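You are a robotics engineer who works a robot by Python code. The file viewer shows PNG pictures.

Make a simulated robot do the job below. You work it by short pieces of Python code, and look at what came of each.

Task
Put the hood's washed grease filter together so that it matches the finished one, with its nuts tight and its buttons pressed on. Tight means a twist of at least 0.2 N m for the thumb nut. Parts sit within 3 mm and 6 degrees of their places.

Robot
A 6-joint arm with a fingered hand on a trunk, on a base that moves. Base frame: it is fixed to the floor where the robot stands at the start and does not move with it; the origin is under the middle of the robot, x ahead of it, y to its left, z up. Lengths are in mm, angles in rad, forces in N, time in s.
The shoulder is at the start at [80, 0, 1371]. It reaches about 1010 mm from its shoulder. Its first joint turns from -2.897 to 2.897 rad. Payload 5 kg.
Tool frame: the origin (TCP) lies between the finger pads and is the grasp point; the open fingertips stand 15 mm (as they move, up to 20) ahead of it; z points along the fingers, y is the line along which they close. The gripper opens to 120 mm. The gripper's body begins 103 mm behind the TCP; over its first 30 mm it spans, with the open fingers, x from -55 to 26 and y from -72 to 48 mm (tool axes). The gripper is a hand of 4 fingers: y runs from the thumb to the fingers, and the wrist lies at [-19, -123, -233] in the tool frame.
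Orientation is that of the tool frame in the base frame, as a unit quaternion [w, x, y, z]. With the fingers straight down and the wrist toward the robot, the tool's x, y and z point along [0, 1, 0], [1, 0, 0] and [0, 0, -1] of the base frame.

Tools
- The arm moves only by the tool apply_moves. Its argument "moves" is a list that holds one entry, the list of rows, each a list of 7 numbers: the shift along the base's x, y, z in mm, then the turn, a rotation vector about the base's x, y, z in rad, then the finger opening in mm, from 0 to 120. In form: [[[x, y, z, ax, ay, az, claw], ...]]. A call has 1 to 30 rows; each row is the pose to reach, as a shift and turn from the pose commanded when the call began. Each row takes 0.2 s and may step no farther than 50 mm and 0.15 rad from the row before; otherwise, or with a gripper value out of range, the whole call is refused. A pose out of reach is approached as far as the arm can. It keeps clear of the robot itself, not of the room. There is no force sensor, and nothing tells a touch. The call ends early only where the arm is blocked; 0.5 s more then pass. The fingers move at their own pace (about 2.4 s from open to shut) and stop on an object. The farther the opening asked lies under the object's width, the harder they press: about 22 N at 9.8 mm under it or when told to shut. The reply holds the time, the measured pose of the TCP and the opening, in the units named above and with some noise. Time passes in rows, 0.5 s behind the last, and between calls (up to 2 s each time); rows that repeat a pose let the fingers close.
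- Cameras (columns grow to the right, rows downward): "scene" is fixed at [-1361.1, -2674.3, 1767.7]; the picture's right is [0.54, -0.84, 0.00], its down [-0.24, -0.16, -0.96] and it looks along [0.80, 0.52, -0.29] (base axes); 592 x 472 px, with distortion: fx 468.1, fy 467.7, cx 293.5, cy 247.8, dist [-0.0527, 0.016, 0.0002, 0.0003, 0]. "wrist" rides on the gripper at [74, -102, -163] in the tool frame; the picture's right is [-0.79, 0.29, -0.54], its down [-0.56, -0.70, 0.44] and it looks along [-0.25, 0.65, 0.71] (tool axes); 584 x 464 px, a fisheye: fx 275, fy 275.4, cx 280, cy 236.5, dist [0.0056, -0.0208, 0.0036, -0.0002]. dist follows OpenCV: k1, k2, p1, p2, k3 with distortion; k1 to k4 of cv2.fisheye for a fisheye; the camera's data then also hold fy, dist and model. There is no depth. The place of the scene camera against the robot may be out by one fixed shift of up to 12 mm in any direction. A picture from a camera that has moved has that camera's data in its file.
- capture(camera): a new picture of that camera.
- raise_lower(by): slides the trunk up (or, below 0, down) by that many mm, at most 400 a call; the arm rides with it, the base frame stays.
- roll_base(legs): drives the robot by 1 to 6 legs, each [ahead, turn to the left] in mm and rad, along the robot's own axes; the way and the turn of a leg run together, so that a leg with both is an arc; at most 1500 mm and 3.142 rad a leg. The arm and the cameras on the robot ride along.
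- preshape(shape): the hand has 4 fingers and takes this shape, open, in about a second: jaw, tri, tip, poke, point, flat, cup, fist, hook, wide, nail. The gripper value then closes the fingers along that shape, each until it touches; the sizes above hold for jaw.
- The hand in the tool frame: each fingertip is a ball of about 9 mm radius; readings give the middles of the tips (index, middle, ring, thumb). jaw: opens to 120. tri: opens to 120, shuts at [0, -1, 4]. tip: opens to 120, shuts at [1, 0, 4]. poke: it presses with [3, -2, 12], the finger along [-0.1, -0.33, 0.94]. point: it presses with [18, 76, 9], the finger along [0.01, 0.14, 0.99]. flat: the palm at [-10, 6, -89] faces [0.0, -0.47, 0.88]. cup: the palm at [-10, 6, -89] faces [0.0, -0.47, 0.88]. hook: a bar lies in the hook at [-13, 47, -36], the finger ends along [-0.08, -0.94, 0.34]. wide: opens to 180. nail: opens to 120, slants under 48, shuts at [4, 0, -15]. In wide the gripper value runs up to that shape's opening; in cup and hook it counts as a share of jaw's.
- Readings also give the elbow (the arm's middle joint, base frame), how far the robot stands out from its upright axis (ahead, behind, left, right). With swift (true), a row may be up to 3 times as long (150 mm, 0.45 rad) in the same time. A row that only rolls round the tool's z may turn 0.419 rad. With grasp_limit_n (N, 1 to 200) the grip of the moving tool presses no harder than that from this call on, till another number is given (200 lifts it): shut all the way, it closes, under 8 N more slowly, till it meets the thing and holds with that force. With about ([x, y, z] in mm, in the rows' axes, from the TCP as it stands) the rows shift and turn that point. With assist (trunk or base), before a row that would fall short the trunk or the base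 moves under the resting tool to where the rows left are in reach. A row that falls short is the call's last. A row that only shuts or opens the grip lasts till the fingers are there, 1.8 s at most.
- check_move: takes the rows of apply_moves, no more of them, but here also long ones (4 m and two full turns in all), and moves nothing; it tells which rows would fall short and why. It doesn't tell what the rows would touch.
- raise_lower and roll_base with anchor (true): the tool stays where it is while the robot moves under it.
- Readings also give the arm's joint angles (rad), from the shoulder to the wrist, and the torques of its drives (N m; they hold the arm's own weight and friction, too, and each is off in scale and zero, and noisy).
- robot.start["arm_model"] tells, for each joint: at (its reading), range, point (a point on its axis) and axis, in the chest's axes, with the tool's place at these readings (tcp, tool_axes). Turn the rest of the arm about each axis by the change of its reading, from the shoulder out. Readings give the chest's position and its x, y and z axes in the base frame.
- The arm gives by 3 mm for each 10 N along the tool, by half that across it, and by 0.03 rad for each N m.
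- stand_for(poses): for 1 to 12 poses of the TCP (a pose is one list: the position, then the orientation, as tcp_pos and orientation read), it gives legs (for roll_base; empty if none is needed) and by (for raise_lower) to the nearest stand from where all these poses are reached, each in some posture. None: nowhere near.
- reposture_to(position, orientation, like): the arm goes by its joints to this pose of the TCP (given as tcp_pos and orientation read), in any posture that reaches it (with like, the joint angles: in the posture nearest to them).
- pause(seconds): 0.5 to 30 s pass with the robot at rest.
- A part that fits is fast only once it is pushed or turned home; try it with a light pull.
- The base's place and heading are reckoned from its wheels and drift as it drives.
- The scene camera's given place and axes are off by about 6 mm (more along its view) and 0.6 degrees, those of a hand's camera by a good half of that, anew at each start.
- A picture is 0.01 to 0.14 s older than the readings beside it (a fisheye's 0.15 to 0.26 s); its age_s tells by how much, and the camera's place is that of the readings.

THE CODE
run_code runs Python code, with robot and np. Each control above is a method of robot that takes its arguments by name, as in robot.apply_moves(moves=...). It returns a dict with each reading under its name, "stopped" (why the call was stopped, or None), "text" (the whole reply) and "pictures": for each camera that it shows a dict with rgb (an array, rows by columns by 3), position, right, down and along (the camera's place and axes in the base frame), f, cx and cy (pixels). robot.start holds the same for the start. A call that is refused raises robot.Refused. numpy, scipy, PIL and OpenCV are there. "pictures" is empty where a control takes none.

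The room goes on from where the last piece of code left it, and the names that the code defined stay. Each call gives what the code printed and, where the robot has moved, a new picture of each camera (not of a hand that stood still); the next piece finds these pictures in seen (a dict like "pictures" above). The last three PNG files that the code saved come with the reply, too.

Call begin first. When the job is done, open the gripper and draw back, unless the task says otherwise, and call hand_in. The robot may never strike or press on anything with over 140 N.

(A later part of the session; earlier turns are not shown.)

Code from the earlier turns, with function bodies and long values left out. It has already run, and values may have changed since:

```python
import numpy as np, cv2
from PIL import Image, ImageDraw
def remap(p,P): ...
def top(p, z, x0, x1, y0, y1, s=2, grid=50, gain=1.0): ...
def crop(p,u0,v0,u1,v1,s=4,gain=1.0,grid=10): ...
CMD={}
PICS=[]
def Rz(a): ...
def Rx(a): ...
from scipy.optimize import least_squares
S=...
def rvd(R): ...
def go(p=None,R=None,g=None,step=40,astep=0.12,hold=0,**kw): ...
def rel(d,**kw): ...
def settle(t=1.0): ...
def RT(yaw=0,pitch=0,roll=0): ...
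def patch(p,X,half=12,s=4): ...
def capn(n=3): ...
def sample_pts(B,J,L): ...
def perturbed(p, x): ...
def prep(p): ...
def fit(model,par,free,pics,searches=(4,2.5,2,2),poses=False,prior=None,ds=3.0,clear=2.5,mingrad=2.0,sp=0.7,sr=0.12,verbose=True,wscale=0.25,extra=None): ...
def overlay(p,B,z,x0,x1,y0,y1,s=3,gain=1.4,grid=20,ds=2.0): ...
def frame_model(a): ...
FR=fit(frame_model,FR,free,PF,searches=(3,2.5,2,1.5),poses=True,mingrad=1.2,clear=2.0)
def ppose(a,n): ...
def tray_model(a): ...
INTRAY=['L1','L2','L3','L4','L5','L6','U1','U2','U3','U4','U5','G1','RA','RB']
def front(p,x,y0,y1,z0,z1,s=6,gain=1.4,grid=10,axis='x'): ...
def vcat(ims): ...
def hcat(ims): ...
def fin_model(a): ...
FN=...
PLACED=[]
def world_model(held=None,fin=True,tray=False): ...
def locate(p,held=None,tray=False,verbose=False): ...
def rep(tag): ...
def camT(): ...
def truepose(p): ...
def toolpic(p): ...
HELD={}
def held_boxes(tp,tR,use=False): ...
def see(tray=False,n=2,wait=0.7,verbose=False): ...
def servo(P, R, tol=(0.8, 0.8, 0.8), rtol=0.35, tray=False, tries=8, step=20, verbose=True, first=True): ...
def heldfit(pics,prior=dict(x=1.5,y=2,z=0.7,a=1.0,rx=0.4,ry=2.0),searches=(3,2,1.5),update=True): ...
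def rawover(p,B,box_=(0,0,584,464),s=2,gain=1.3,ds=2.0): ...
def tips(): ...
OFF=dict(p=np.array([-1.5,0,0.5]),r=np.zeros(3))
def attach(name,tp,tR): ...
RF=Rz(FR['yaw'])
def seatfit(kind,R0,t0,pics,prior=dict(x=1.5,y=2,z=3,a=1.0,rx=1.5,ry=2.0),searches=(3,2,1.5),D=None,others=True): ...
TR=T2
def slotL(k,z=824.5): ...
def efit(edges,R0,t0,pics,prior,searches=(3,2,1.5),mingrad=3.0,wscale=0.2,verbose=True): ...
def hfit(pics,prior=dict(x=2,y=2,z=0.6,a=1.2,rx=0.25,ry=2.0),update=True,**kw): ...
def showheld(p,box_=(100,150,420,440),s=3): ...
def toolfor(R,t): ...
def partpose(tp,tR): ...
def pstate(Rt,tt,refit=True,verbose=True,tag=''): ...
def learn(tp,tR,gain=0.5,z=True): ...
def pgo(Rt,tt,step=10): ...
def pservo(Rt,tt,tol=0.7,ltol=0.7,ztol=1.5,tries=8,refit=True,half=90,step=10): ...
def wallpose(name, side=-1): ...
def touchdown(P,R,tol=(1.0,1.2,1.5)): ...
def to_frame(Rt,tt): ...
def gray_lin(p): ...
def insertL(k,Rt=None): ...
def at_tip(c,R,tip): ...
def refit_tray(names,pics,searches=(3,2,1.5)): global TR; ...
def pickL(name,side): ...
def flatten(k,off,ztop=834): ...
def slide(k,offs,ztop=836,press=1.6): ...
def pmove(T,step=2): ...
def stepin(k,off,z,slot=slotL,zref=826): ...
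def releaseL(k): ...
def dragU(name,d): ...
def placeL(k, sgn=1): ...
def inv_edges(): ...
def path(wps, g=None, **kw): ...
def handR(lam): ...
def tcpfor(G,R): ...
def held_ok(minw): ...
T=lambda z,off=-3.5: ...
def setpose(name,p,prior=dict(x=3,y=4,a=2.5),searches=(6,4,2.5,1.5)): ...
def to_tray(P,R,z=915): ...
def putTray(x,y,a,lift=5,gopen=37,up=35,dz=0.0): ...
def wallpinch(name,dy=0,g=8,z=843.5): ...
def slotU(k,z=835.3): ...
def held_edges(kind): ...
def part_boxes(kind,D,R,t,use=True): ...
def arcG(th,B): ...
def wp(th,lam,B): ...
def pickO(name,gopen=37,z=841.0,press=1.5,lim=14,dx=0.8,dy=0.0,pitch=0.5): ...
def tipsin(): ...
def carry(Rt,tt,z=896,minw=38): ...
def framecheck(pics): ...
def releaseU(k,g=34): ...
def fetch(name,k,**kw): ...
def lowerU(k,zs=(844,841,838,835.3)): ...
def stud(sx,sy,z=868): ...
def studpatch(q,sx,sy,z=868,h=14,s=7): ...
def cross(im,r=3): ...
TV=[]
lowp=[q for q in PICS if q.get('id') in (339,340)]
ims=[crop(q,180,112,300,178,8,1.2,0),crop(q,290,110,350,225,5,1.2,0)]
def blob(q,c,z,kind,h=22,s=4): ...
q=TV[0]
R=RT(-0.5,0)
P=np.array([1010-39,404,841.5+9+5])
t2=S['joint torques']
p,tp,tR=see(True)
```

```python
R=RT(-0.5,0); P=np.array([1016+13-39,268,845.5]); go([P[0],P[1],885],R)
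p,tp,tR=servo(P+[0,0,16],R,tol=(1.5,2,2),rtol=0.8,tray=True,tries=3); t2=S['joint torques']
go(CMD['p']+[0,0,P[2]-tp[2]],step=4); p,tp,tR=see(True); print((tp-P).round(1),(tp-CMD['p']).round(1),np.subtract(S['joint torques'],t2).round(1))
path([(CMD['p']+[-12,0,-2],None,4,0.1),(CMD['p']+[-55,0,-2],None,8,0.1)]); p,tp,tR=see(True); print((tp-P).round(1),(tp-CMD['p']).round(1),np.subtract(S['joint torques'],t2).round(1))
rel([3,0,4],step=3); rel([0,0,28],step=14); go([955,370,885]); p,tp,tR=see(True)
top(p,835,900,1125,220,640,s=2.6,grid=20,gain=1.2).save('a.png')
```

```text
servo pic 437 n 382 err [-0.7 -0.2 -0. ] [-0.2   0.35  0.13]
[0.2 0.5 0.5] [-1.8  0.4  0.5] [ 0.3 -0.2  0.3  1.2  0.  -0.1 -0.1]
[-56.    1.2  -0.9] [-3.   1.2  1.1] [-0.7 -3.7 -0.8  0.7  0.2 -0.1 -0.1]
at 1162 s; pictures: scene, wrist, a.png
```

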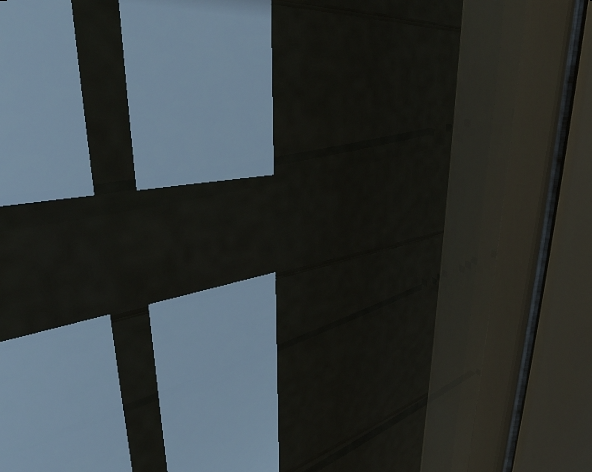

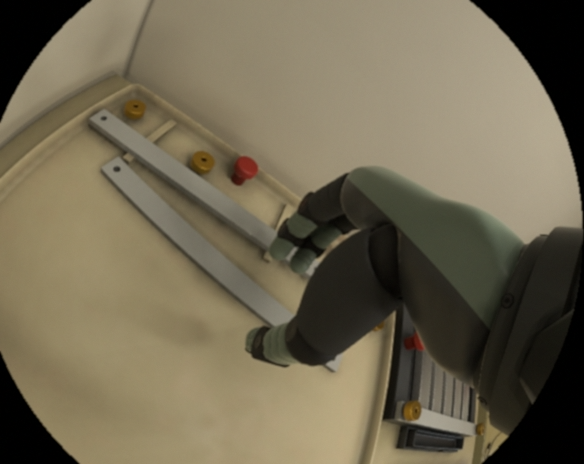

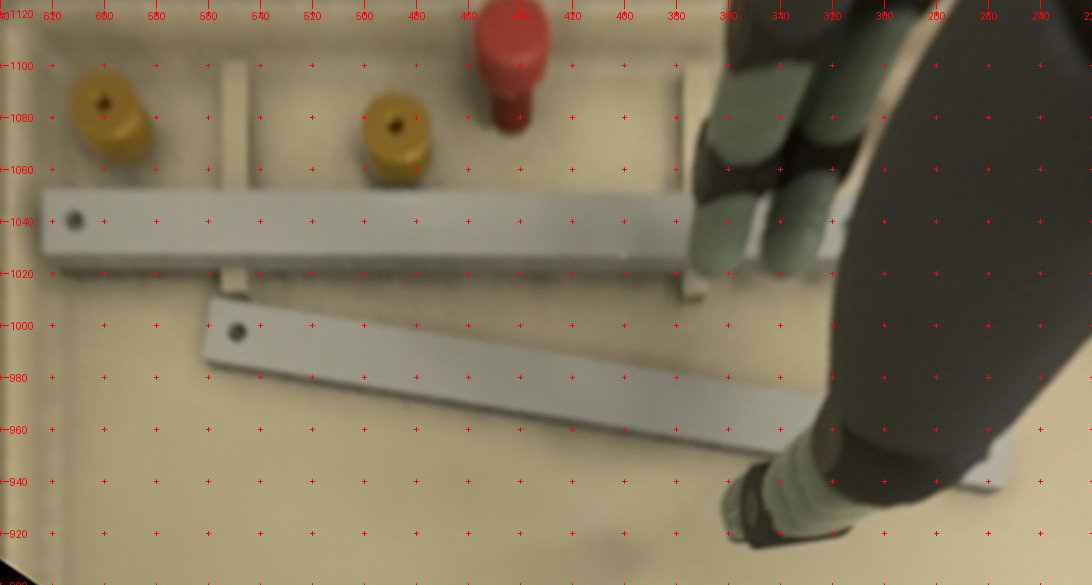

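```python
TR.update(RBx=974,RBy=404,RBa=-9.3,RBz=827.4,RBry=0.0); INTRAY.append('RB'); setpose('RB',p)
go([985,330,895],RT(-20,0)); q2,_,_=see(True)
go([1034,405,885],RT(0,0),g=31); q3,_,_=see(True)
TR2=fit(tray_model,TR,['RBx','RBy','RBa','Rh','Rw','Rl','RAx','RAy','RAa','RAz'],[p,q2,q3],searches=(2.5,1.5,1.5),poses=True,mingrad=1.5,clear=2.0,prior=dict(Rh=2,RAz=2))
overlay(q3,tray_model(TR2),838,900,1125,220,640,s=2.6).save('a.png')
```

```text
efit x=-0.4(0.1) y=0.7(0.7) a=0.0(0.1) | edges [(148, -0.1), (143, 0.0), (138, 0.1), (13, -0.0), None]
RB [973.7 404.7 827.4] -9.3
n [464, 326, 318] mad 0.13 RBx=973.2(0.5) RBy=406.0(1.4) RBa=-9.5(0.1) Rh=6.9(0.3) Rw=23.9(0.2) Rl=313.8(2.8) RAx=1033.6(0.7) RAy=461.9(1.5) RAa=-0.4(0.1) RAz=833.9(0.8)
at 1166 s; pictures: scene, wrist, a.png
```

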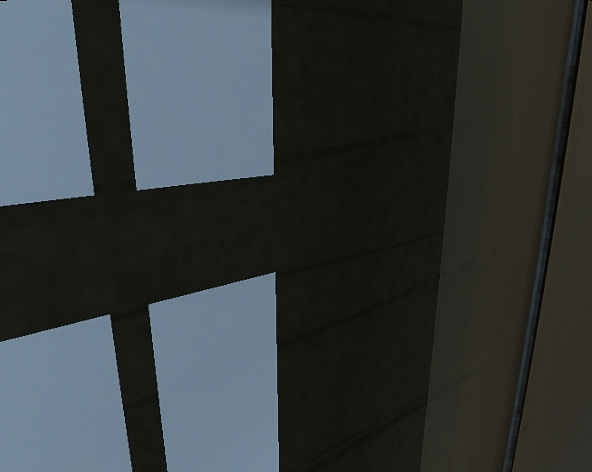

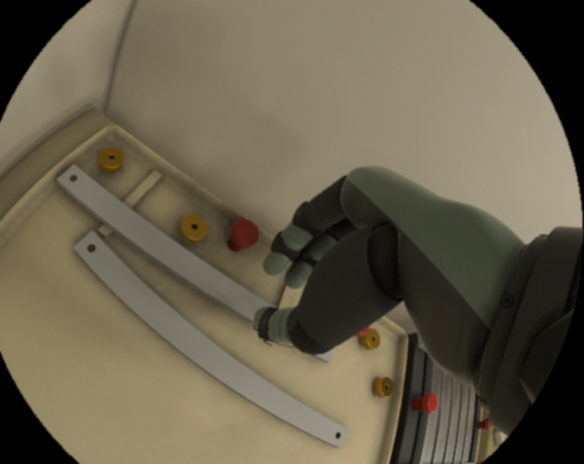

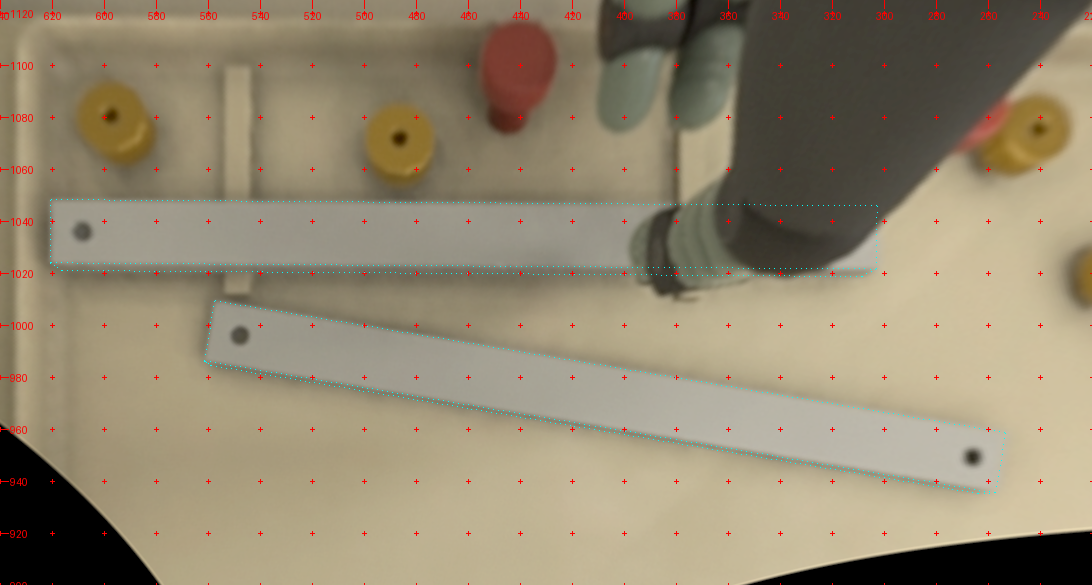

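```python
TR.update(RBx=973.5,RBy=405,RBa=-9.45,Rh=7.0,Rw=24.0,Rl=316.0,RAz=833.9,RAry=0.0)
def pickR(name,dy=0.0,gopen=31,z=841.5,lim=16):
    go(g=gopen,hold=1)
    def pp():
        R=RT(TR[name+'a'],0.5); return np.array([TR[name+'x'],TR[name+'y'],z])+Rz(TR[name+'a'])@np.array([0.8,dy,0]),R
    P,R=pp(); to_tray(P,R,z=905)
    p,tp,tR=servo(P+[0,0,18],R,tol=(1.5,1.5,2),rtol=0.8,tray=True,verbose=False,tries=4)
    setpose(name,p,dict(x=2,y=2,a=1.5),(3,2,1.5)); P,R=pp()
    p,tp,tR=servo(P+[0,0,4],R,tol=(1.0,1.2,1.5),rtol=0.7,tray=True,step=8,tries=3); t2=S['joint torques']
    go(CMD['p']+[0,0,P[2]-tp[2]-0.5],step=2)
    go(g=0,hold=3,grasp_limit_n=lim); p,tp,tR=see(True); print('  closed',(tp-P).round(1),(tp-CMD['p']).round(1),S['finger_gap'],tips(),np.subtract(S['joint torques'],t2).round(1))
    held_ok(33); attach(name,tp,tR); t=np.array(tips())
    hfit([p],prior=dict(x=2.5,y=1.5,a=2.5),searches=(5,3,2,1.5)); tipsin()
    return p
p=pickR('RA',dy=-57)
rel([0,0,1.0]); rel([-2,-56,0],step=8); rel([0,0,-1]); p1,tp,tR=see(True); hfit([p1],prior=dict(x=2.5,y=1.5,a=2.5),searches=(5,3,2,1.5)); pr,pt=partpose(tp,tR); print(pt,rvd(pr))
go(g=31,hold=2); HELD.clear(); rel([0,0,12],step=6); rel([0,0,25],step=12)
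TR.update(RAx=pt[0],RAy=pt[1],RAa=rvd(pr)[2]); INTRAY.append('RA'); p,_,_=see(True); setpose('RA',p)
overlay(p,tray_model(TR),838,900,1125,220,640,s=2.6).save('a.png')
```

```text
efit x=0.1(0.1) y=0.1(0.5) a=0.1(0.1) | edges [(117, -0.3), (149, 0.1), (149, -0.1), (13, 0.0), (2, 1.2)]
RA [1034.   460.9  833.9] -0.4
  servo pic 445 n 449 err [-0.3  1.1 -0.2] [-0.17 -0.24 -0.02]
  closed [-0.4  1.1  0.4] [-2.9  1.2  2.9] 18.5 [[11.5, 18.3, 5.4], [-11.2, 18.1, 4.2], [0.0, -18.6, 4.1]] [ 0.1 -1.4  0.5 -1.2 -0.1 -0.1  0.1]
  efit x=-0.1(0.1) y=0.3(0.5) a=-0.1(0.1) | edges [(142, -0.1), (154, 0.0), (129, -0.0), (13, 0.1), None]
  tips in part [[18.8, -44.7, 2.4], [18.6, -67.4, 3.7], [-18.1, -56.3, 3.9]]
  efit x=1.8(0.1) y=-1.0(0.5) a=-0.8(0.1) | edges [(133, -0.1), (153, -0.2), (125, 0.5), (13, -0.1), (1, 1.1)]
[1036.077  412.293  834.268] [ 0.56  -0.424 -0.767]
  efit x=-1.2(0.1) y=-0.1(0.5) a=-0.8(0.1) | edges [(95, -1.1), (154, 0.1), (151, -0.0), (13, -0.0), None]
RA [1034.8  412.2  833.9] -1.5
at 1183 s; pictures: scene, wrist, a.png
```

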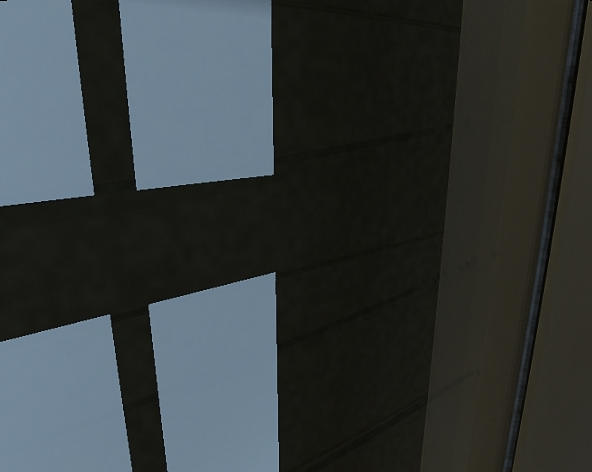

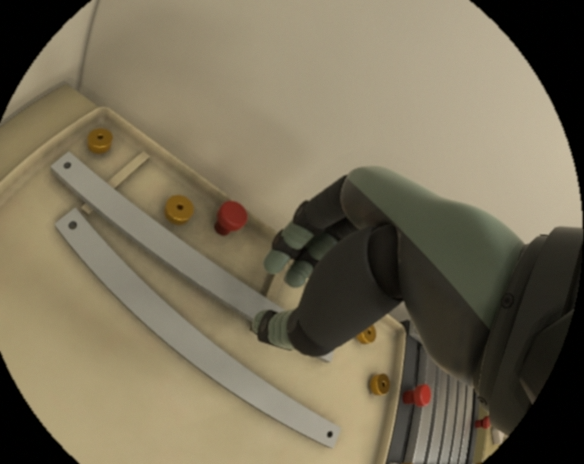

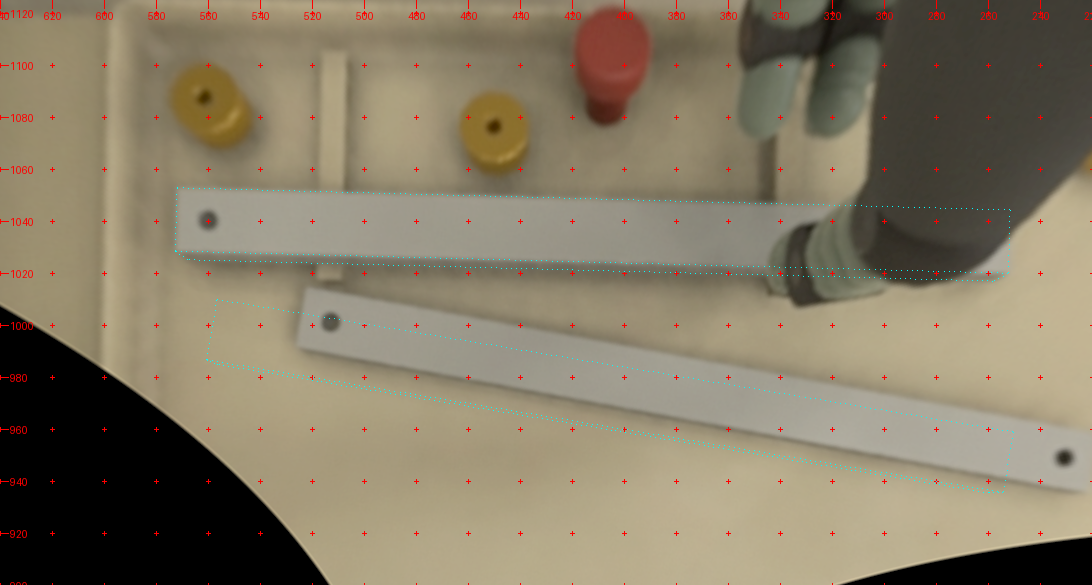

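```python
def see0(n=2,wait=0.7):
    settle(wait); p=capn(n); prep(p); return p
go(CMD['p']*[1,1,0]+[0,0,960],step=25); go([950,230,980],RT(-30,0)); s1=see0()
go([860,20,990],RT(0,0)); s2=see0()
go([860,-140,980],RT(0,0)); s3=see0()
Bref=fin_model(FN)[len(frame_model(FN)):][:2]+frame_model(FR)[:]+tray_model(TR)[-4:]
hcat([overlay(q,Bref,845,600,1150,-200,330,s=1.3,grid=50,ds=4) for q in (s2,s3)]).save('a.png')
overlay(s1,Bref,842,670,1150,60,660,s=2,grid=20,ds=4).save('b.png')
```

```text
at 1190 s; pictures: scene, wrist, a.png, b.png
```

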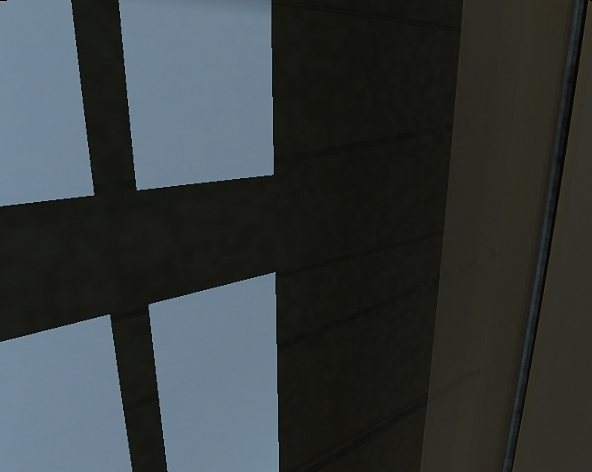

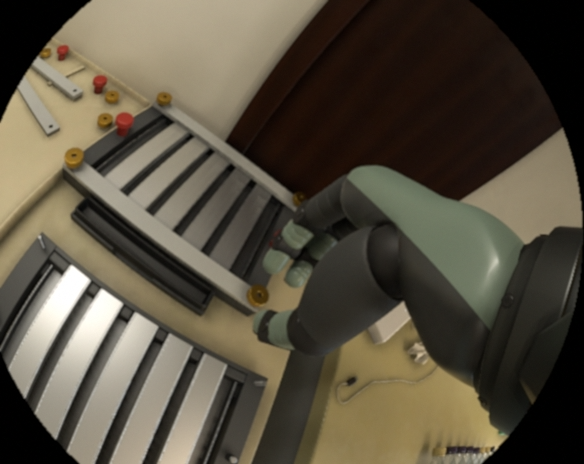

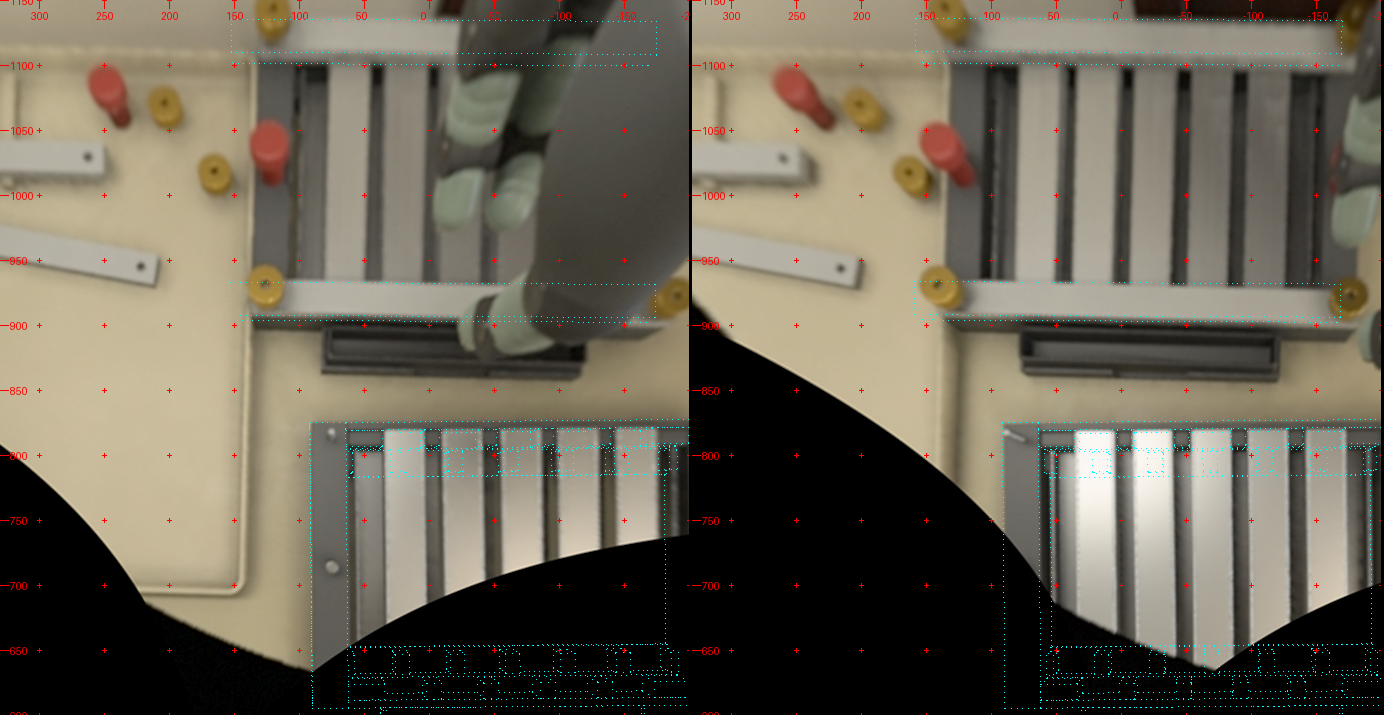

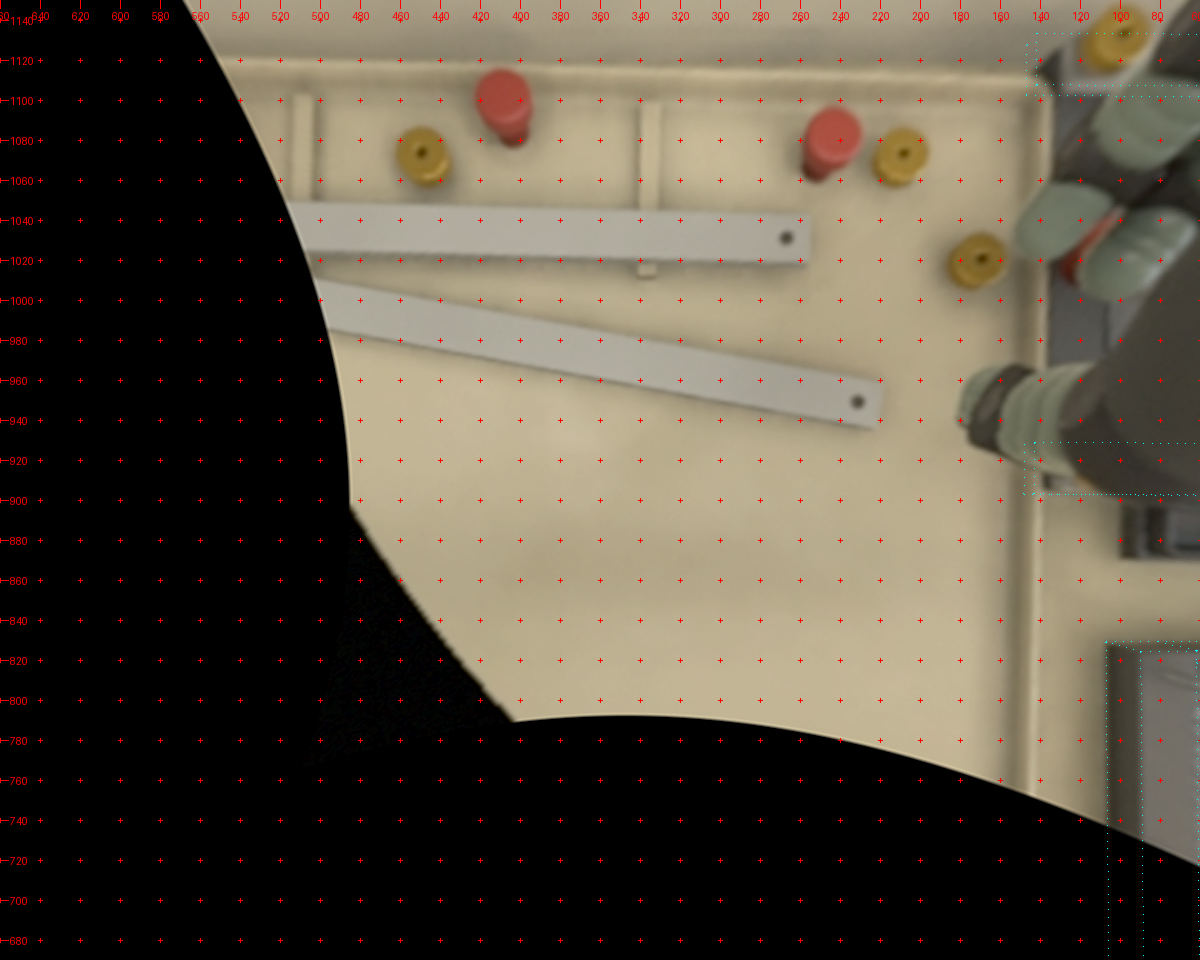

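```python
FN0=dict(FN); print({k:round(float(FN[k]),1) for k in ('x','y','z','yaw')})
FN['y']-=16; FN['yaw']-=0.3
Bfr=frame_model(FR)+sum([part_boxes(k,TR,R_,t_,use=False) for k,R_,t_ in PLACED],[])
FN=fit(lambda a:Bfr+fin_model(a),FN,['x','y','yaw'],[s2,s3],searches=(5,3,2,1.5),poses=True,mingrad=1.5,clear=2.0,wscale=0.3)
TR.update(RBx=975.5,RBy=370,RBa=-10.3); TR['Ty']-=35; TR['Ta']=-0.9
setpose('RB',s1); setpose('RA',s1)
Bfin=fin_model(FN)
TR=fit(lambda a:Bfr+Bfin+tray_model(a),TR,['RBx','RBy','RBa','RAx','RAy','RAa'],[s1,s2,s3,p],searches=(3,2,1.5),poses=True,mingrad=1.5,clear=2.0,wscale=0.3)
overlay(s2,Bfin+tray_model(TR),845,850,1150,-200,400,s=2,grid=50,ds=4).save('a.png')
```

```text
{'x': 1012.0, 'y': -7.5, 'z': 822.9, 'yaw': -0.3}
n [1397, 3265] mad 0.22 x=1011.1(0.1) y=-23.5(0.2) yaw=-1.4(0.1)
  efit x=1.5(0.1) y=1.9(2.0) a=-0.0(0.1) | edges [(186, -1.2), (185, -0.1), (192, 0.7), None, (11, 0.5)]
RB [977.3 371.6 827.4] -10.3
  efit x=0.4(0.1) y=0.6(1.3) a=0.1(0.1) | edges [(25, -1.3), (164, -0.1), (170, 0.2), None, (11, 0.1)]
RA [1035.3  412.8  833.9] -1.4
n [955, 1859, 3456, 2322] mad 0.25 RBx=976.7(0.2) RBy=370.5(0.4) RBa=-10.5(0.1) RAx=1035.8(0.3) RAy=412.0(0.5) RAa=-1.5(0.1)
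at 1190 s; pictures: a.png
```

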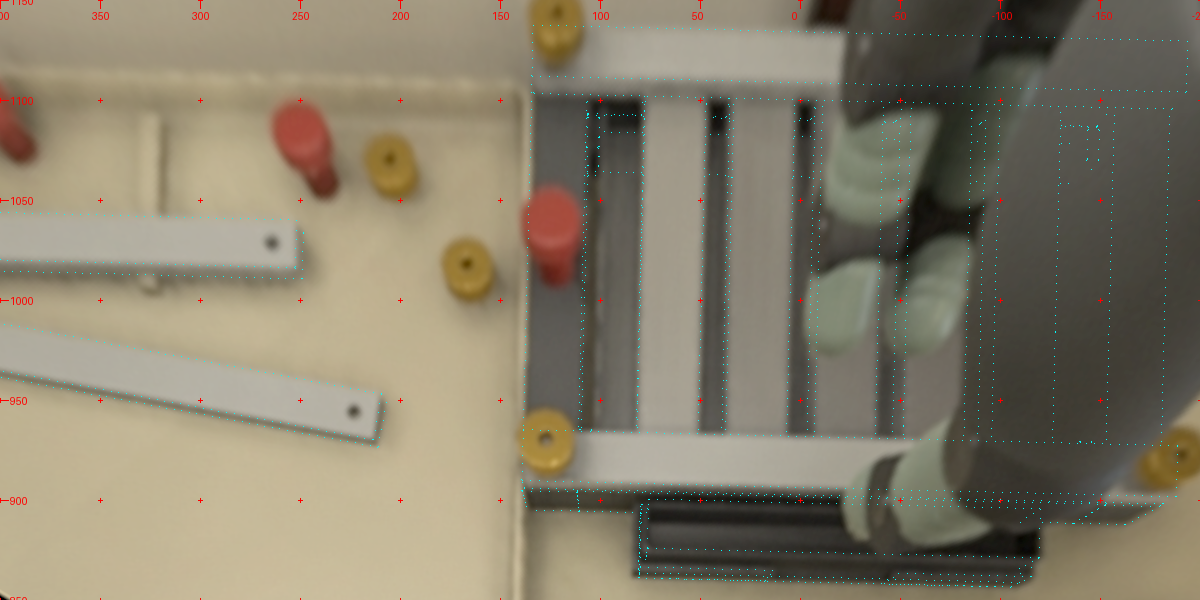

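```python
go([950,230,950],RT(0,0))
p=pickR('RA',dy=-41,lim=20)
rel([0,0,9],step=3); p1,tp,tR=see(True); print(tips()); hfit([p1],update=False,prior=dict(x=1,y=1,z=1.5,a=1.5,rx=2,ry=3),searches=(5,3,2,1.5))
hcat([showheld(q,(20,100,420,420),2) for q in (p,p1)]).save('a.png')
```

```text
efit x=0.0(0.1) y=0.2(0.5) a=0.0(0.1) | edges [(93, -0.3), (151, 0.0), (142, -0.0), (13, 0.0), (1, 1.1)]
RA [1035.8  412.2  833.9] -1.5
  servo pic 454 n 452 err [ 0.6  0.3 -1. ] [-0.29 -0.18 -0.04]
  closed [0.3 1.1 0.1] [-0.6  1.6  1.6] 19.8 [[11.2, 16.7, 4.5], [-12.4, 17.4, 4.3], [-0.4, -20.3, 3.3]] [ 0.7 -1.2 -0.2 -1.  -0.1 -0.3 -0.1]
  efit x=-0.4(0.1) y=0.8(0.4) a=-0.2(0.1) | edges [(111, -0.1), (155, 0.1), (126, -0.1), (13, 0.1), (1, 0.9)]
  tips in part [[18.2, -29.3, 3.1], [19.0, -52.9, 3.3], [-18.7, -41.1, 4.5]]
[[11.2, 16.7, 4.5], [-12.4, 17.4, 4.3], [-0.4, -20.3, 3.3]]
  efit x=-0.6(0.7) y=0.1(1.0) z=-1.2(1.0) a=0.3(0.5) rx=-2.4(0.9) ry=0.4(0.9) | edges [(142, -0.2), (151, -0.0), (129, 0.1), None, (6, 4.7)]
at 1205 s; pictures: scene, wrist, a.png
```

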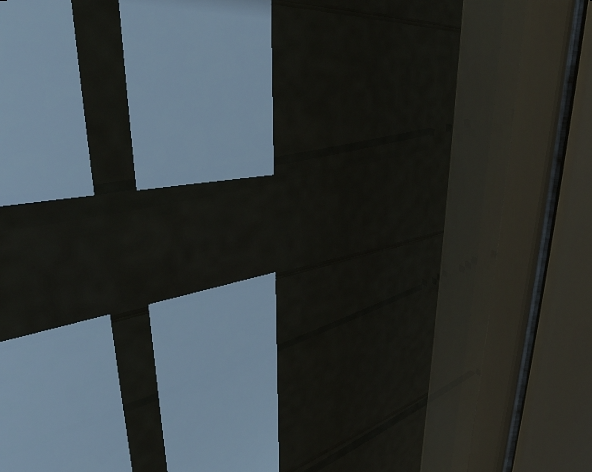

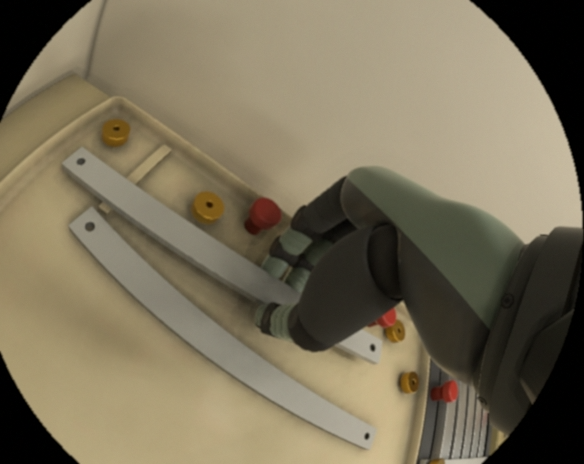

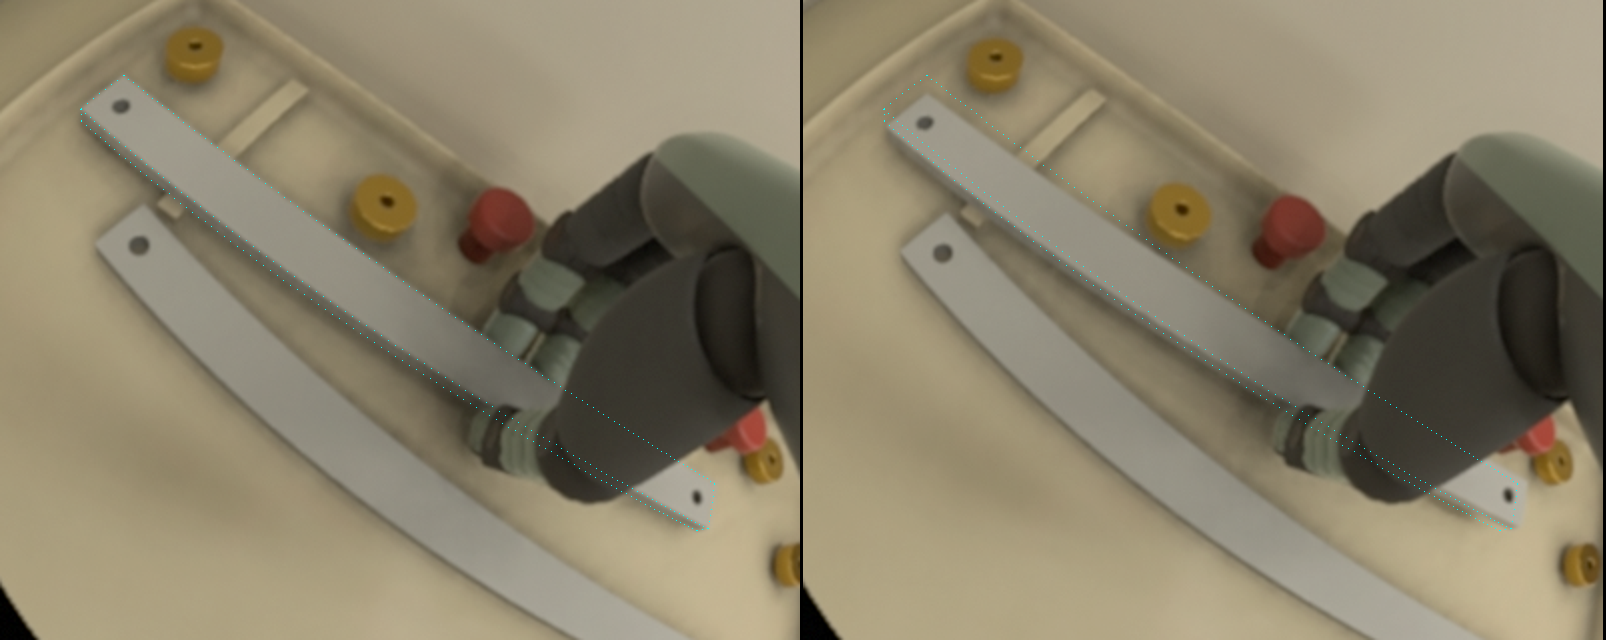

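```python
rel([-3,-39,0],step=8); rel([0,0,-2.5],step=2); go(g=31,hold=2); HELD.clear(); rel([0,0,12],step=6); rel([0,0,22],step=12)
TR.update(RAx=1032.5,RAy=373,RAa=-1.5); p,_,_=see(True); INTRAY.append('RA'); setpose('RA',p); setpose('RB',p)
overlay(p,tray_model(TR),838,900,1125,180,600,s=2.6).save('a.png')
```

```text
efit x=-2.4(0.1) y=-0.0(0.6) a=0.3(0.1) | edges [(44, -1.2), (154, -0.0), (136, 0.0), (13, -0.0), (4, 1.0)]
RA [1030.1  373.1  833.9] -1.2
  efit x=0.5(0.1) y=0.2(0.5) a=0.1(0.1) | edges [(95, -1.3), (207, -0.2), (205, 0.5), (13, -0.0), None]
RB [977.2 370.7 827.4] -10.4
at 1212 s; pictures: scene, wrist, a.png
```

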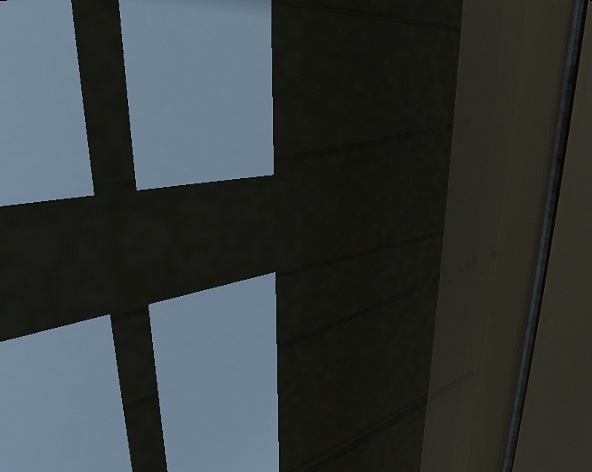

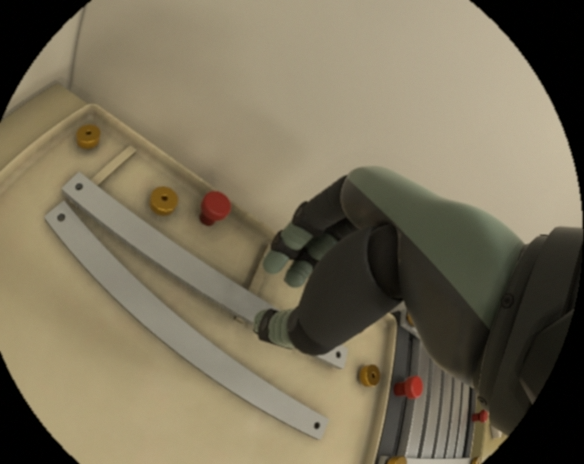

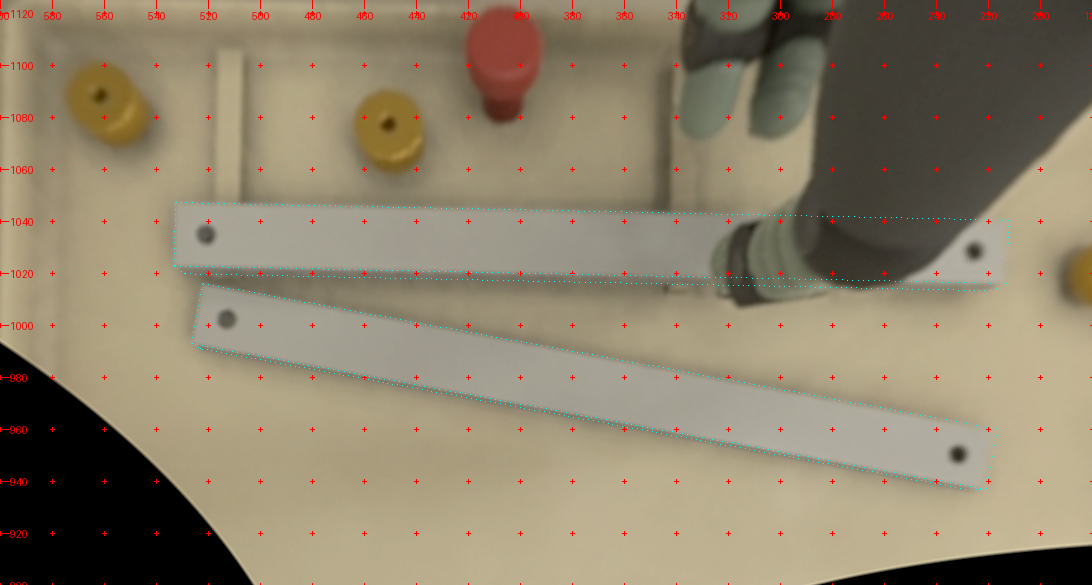

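```python
p=pickR('RA',lim=20)
rel([0,0,10],step=3); settle(2); p1,tp,tR=see(True); print(tips()); hfit([p1],update=False,prior=dict(x=1,y=1,z=0.5,a=1.5,rx=2,ry=3),searches=(5,3,2,1.5))
def holes_in_hand(q,verbose=True):
    tq=toolpic(q); out=[]
    for s in (1,-1):
        X=HELD['t']+HELD['R']@np.array([0,146*s,7.0]); g=(np.arange(97)/4-12)
        A,B=np.meshgrid(g,g,indexing='ij'); Pp=X+A[...,None]*HELD['R'][:,0]+B[...,None]*HELD['R'][:,1]
        a=remap(tq,Pp).astype(float).mean(-1); rr=np.hypot(A,B); bg=np.median(a[(rr>6)&(rr<9)])
        w=np.abs(a-bg)*(rr<7); w=np.clip(w-0.35*w.max(),0,None); c=np.array([(w*A).sum(),(w*B).sum()])/w.sum()
        out.append((c,Image.fromarray(remap(tq,Pp)[::-1,::-1].copy()).resize((291,291),Image.BICUBIC)))
    if verbose: print('  holes',[o[0].round(1) for o in out])
    return out
hs=holes_in_hand(p1); hs0=holes_in_hand(p)
hcat([showheld(p1,(20,100,420,420),2),vcat([cross(h[1]) for h in hs])]).save('a.png')
```

```text
efit x=-0.0(0.1) y=-0.0(0.4) a=0.0(0.1) | edges [(70, -0.2), (150, 0.0), (146, 0.0), (13, 0.0), (12, -0.0)]
RA [1030.1  373.   833.9] -1.2
  servo pic 460 n 484 err [-0.4  0.1  0.1] [0.09 0.1  0.29]
  closed [ 0.6  0.7 -0.2] [-0.6  1.1  1.2] 19.5 [[10.9, 17.7, 4.7], [-11.9, 17.8, 3.6], [0.1, -20.3, 3.6]] [ 0.7 -2.5  0.4 -0.7  0.1 -0.4 -0. ]
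  efit x=0.5(0.1) y=0.1(0.4) a=-0.7(0.1) | edges [(113, -0.2), (155, 0.0), (131, 0.0), (13, 0.0), (13, -0.3)]
  tips in part [[18.4, 11.9, 2.6], [18.9, -10.9, 3.7], [-19.4, 0.4, 3.9]]
[[11.5, 18.3, 5.9], [-12.5, 17.8, 3.8], [-0.2, -18.4, 3.4]]
  efit x=0.0(0.3) y=0.1(0.7) z=0.0(0.4) a=1.3(0.2) rx=0.5(0.4) ry=0.2(0.8) | edges [(147, 0.1), (154, -0.0), (129, 0.0), (13, -0.0), (13, 0.3)]
  holes [array([-2.4,  0.5]), array([2.5, 2.2])]
  holes [array([0.1, 0. ]), array([ 0.1, -0.2])]
at 1224 s; pictures: scene, wrist, a.png
```

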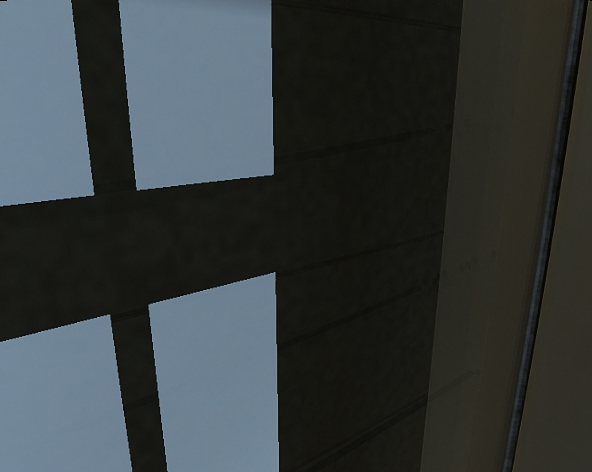

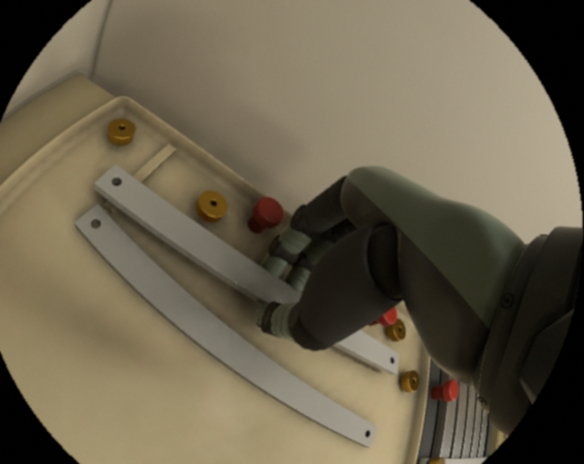

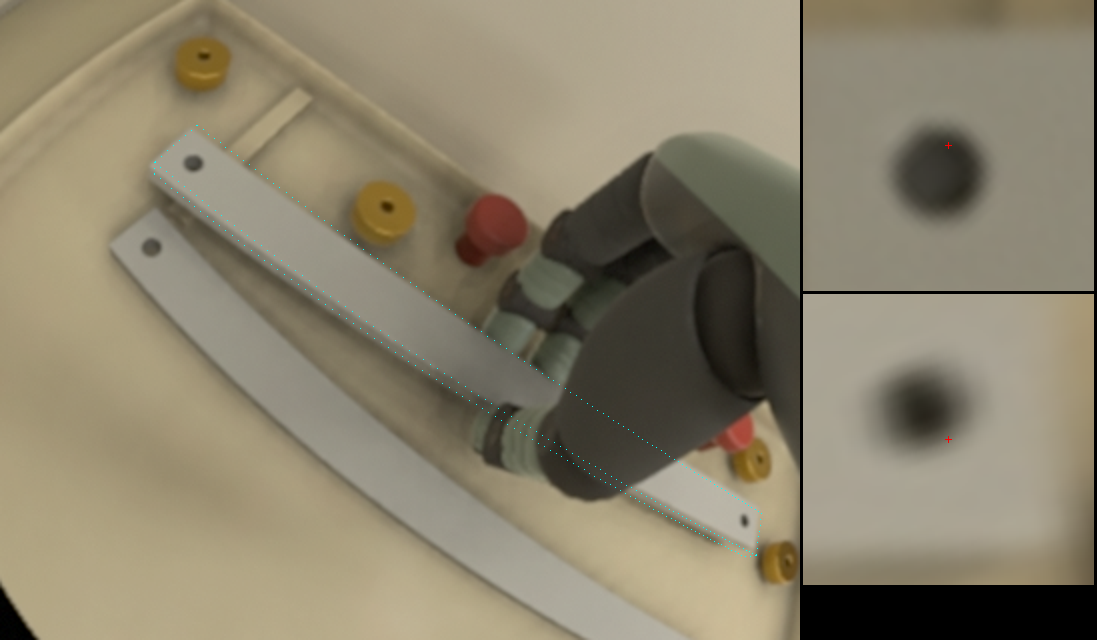

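```python
def rfit(q,prior=(1.5,0.5,0.25,1.5,1.0),verbose=False,it=2):
    tq=toolpic(q)
    for k in range(it):
        hs=holes_in_hand(q,False); R0,t0=HELD['R'].copy(),HELD['t'].copy()
        def f(x):
            R=R0@Rz(x[3])@Rx(x[4]); t=t0+R0@x[:3]; r=[]
            for s,h in zip((1,-1),hs):
                X=R0.T@(t+R@np.array([0,146*s,7.0])-t0); c=R0.T@(tq['position']-t0); Y=c+(X-c)*(7.0-c[2])/(X[2]-c[2])
                r+=list((Y[:2]-[0,146*s]-h[0])/(0.2 if s>0 else 0.3))
            return np.r_[r,x/np.array(prior)]
        x=least_squares(f,np.zeros(5)).x; HELD['R']=R0@Rz(x[3])@Rx(x[4]); HELD['t']=t0+R0@x[:3]
        if k==0: x0=x.copy()
        else: x0+=x
    rfit.x=x0
    if verbose: print('  rfit',x0.round(2))
rfit(p1,verbose=True)
def slotR(sx,z=847.4): return np.array([FR['x'],FR['y'],z])+RF@np.array([98*sx,0,0])
def rstate(sx,tag=''):
    p,tp,tR=see(); rfit(p); pr,pt=partpose(tp,tR); c=slotR(sx,0)
    E=[RF.T@(pt+pr@np.array([0,146*s,0])-c)-[0,146*s,0] for s in (1,-1)]
    print('  %s pic %d left'%(tag,p['id']),E[0].round(1),'right',E[1].round(1),'t-c',(tp-CMD['p']).round(1),'inhand',rfit.x.round(1),'T',S['joint torques'][1],S['joint torques'][3])
    return p,tp,tR,E
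P,R=toolfor(RF,slotR(1,885))
path([(CMD['p']*[1,1,0]+[0,0,903],None,10,0.1),([850,330,903],None,25,0.1),([P[0],200,903],R,25,0.1),([P[0],P[1],903],R,25,0.1),(P-OFF['p'],R,8,0.1)])
held_ok(33); p,tp,tR,E=rstate(1); learn(tp,tR)
showheld(p,(20,100,420,420),2).save('a.png')
```

```text
rfit [ 0.12 -0.05 -0.06  1.36  0.65]
   pic 463 left [ -1.    1.  885.2] right [  0.6   1.  884.8] t-c [-2.   1.2  0.8] inhand [0.3 0.3 0.1 0.3 0.2] T 21.01 8.77
at 1232 s; pictures: scene, wrist, a.png
```

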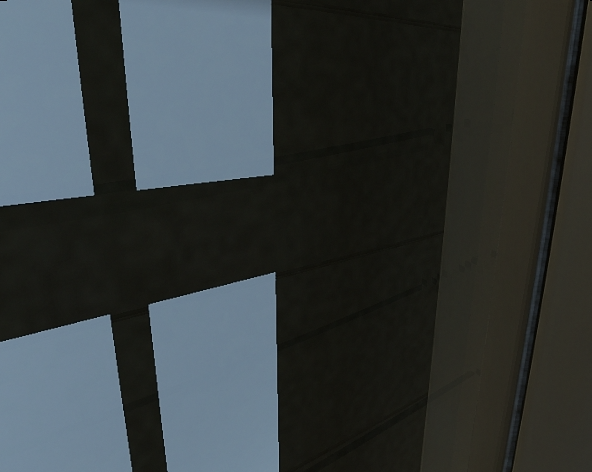

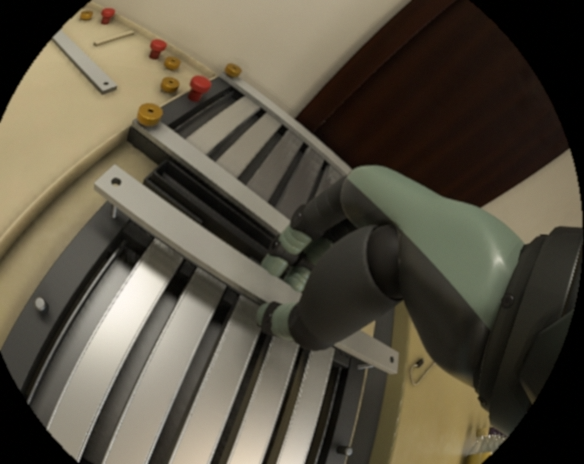

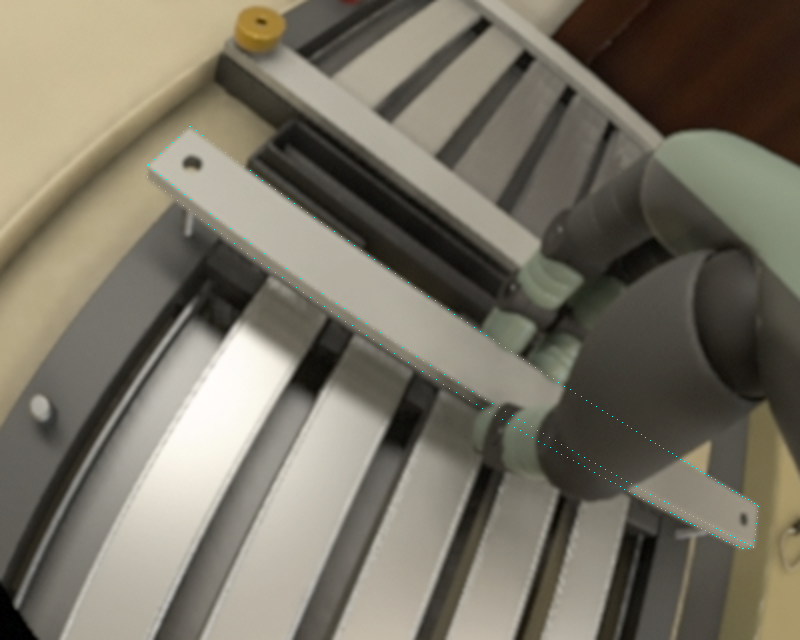

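```python
hs=holes_in_hand(p); hfit([p],update=False,prior=dict(x=1,y=1,z=0.2,a=1.5,rx=1.0,ry=0.3))
hcat([cross(h[1]) for h in hs]+[cross(studpatch(p,1,s,z=845,h=20)) for s in (1,-1)]).save('a.png')
```

```text
holes [array([-0.,  0.]), array([ 0., -0.])]
  efit x=-0.1(0.2) y=-0.2(0.5) z=-0.0(0.2) a=0.0(0.2) rx=-0.1(0.3) ry=0.1(0.3) | edges [(147, 0.3), (128, -0.0), (128, 0.0), (13, -0.1), (13, 0.1)]
at 1232 s; pictures: a.png
```

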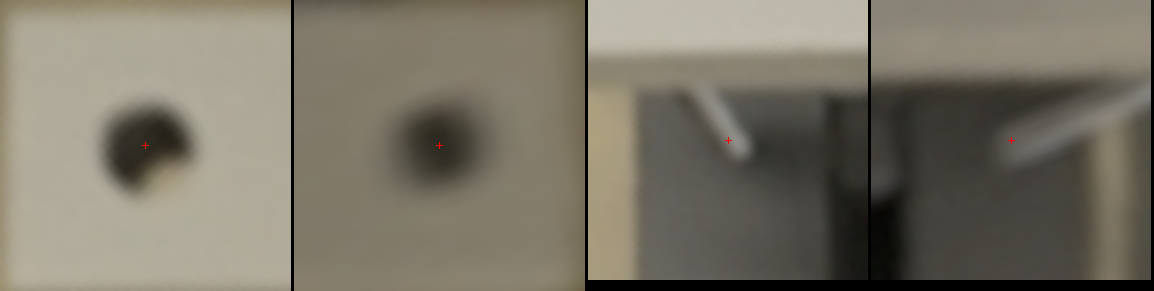

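```python
def rstate(sx,tag=''):
    p,tp,tR=see(); hfit([p],prior=dict(x=1,y=0.7,a=1.5,rx=1.0),searches=(4,2.5,1.5),verbose=False); x=efit.x.copy(); pr,pt=partpose(tp,tR); c=slotR(sx,0)
    E=[RF.T@(pt+pr@np.array([0,146*s,0])-c)-[0,146*s,0] for s in (1,-1)]
    print('  %s pic %d left'%(tag,p['id']),E[0].round(1),'right',E[1].round(1),'t-c',(tp-CMD['p']).round(1),'inhand',x[[0,1,3,4]].round(1),'T',S['joint torques'][1],S['joint torques'][3])
    return p,tp,tR,E
def rservo(sx,z,tol=0.8,tries=8):
    for i in range(tries):
        pgo(RF,slotR(sx,z),step=6); p,tp,tR,E=rstate(sx); learn(tp,tR)
        if max(np.linalg.norm(e[:2]) for e in E)<=tol: return p,True
    return p,False
p,ok=rservo(1,871)
if ok:
    pmove(slotR(1,863),step=3); p,tp,tR,E=rstate(1)
hs=holes_in_hand(p,False); hcat([cross(h[1]) for h in hs]+[cross(studpatch(p,1,s,z=845,h=20)) for s in (1,-1)]).save('a.png')
```

```text
pic 464 left [  2.1  -0.2 869.6] right [ -2.1  -0.2 871.3] t-c [-1.4  0.6  0.3] inhand [-0.3  0.  -0.6 -0.5] T 21.64 8.57
   pic 465 left [ -0.    0.4 870.4] right [  0.6   0.4 870.5] t-c [-1.3  1.  -0. ] inhand [-0.   0.1 -0.1 -0.1] T 21.83 8.41
   pic 466 left [ -0.8   0.5 863.5] right [ -0.1   0.5 863.8] t-c [-1.8  1.3  0.9] inhand [-0.1  0.   0.  -0.1] T 21.98 8.17
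at 1238 s; pictures: scene, wrist, a.png
```

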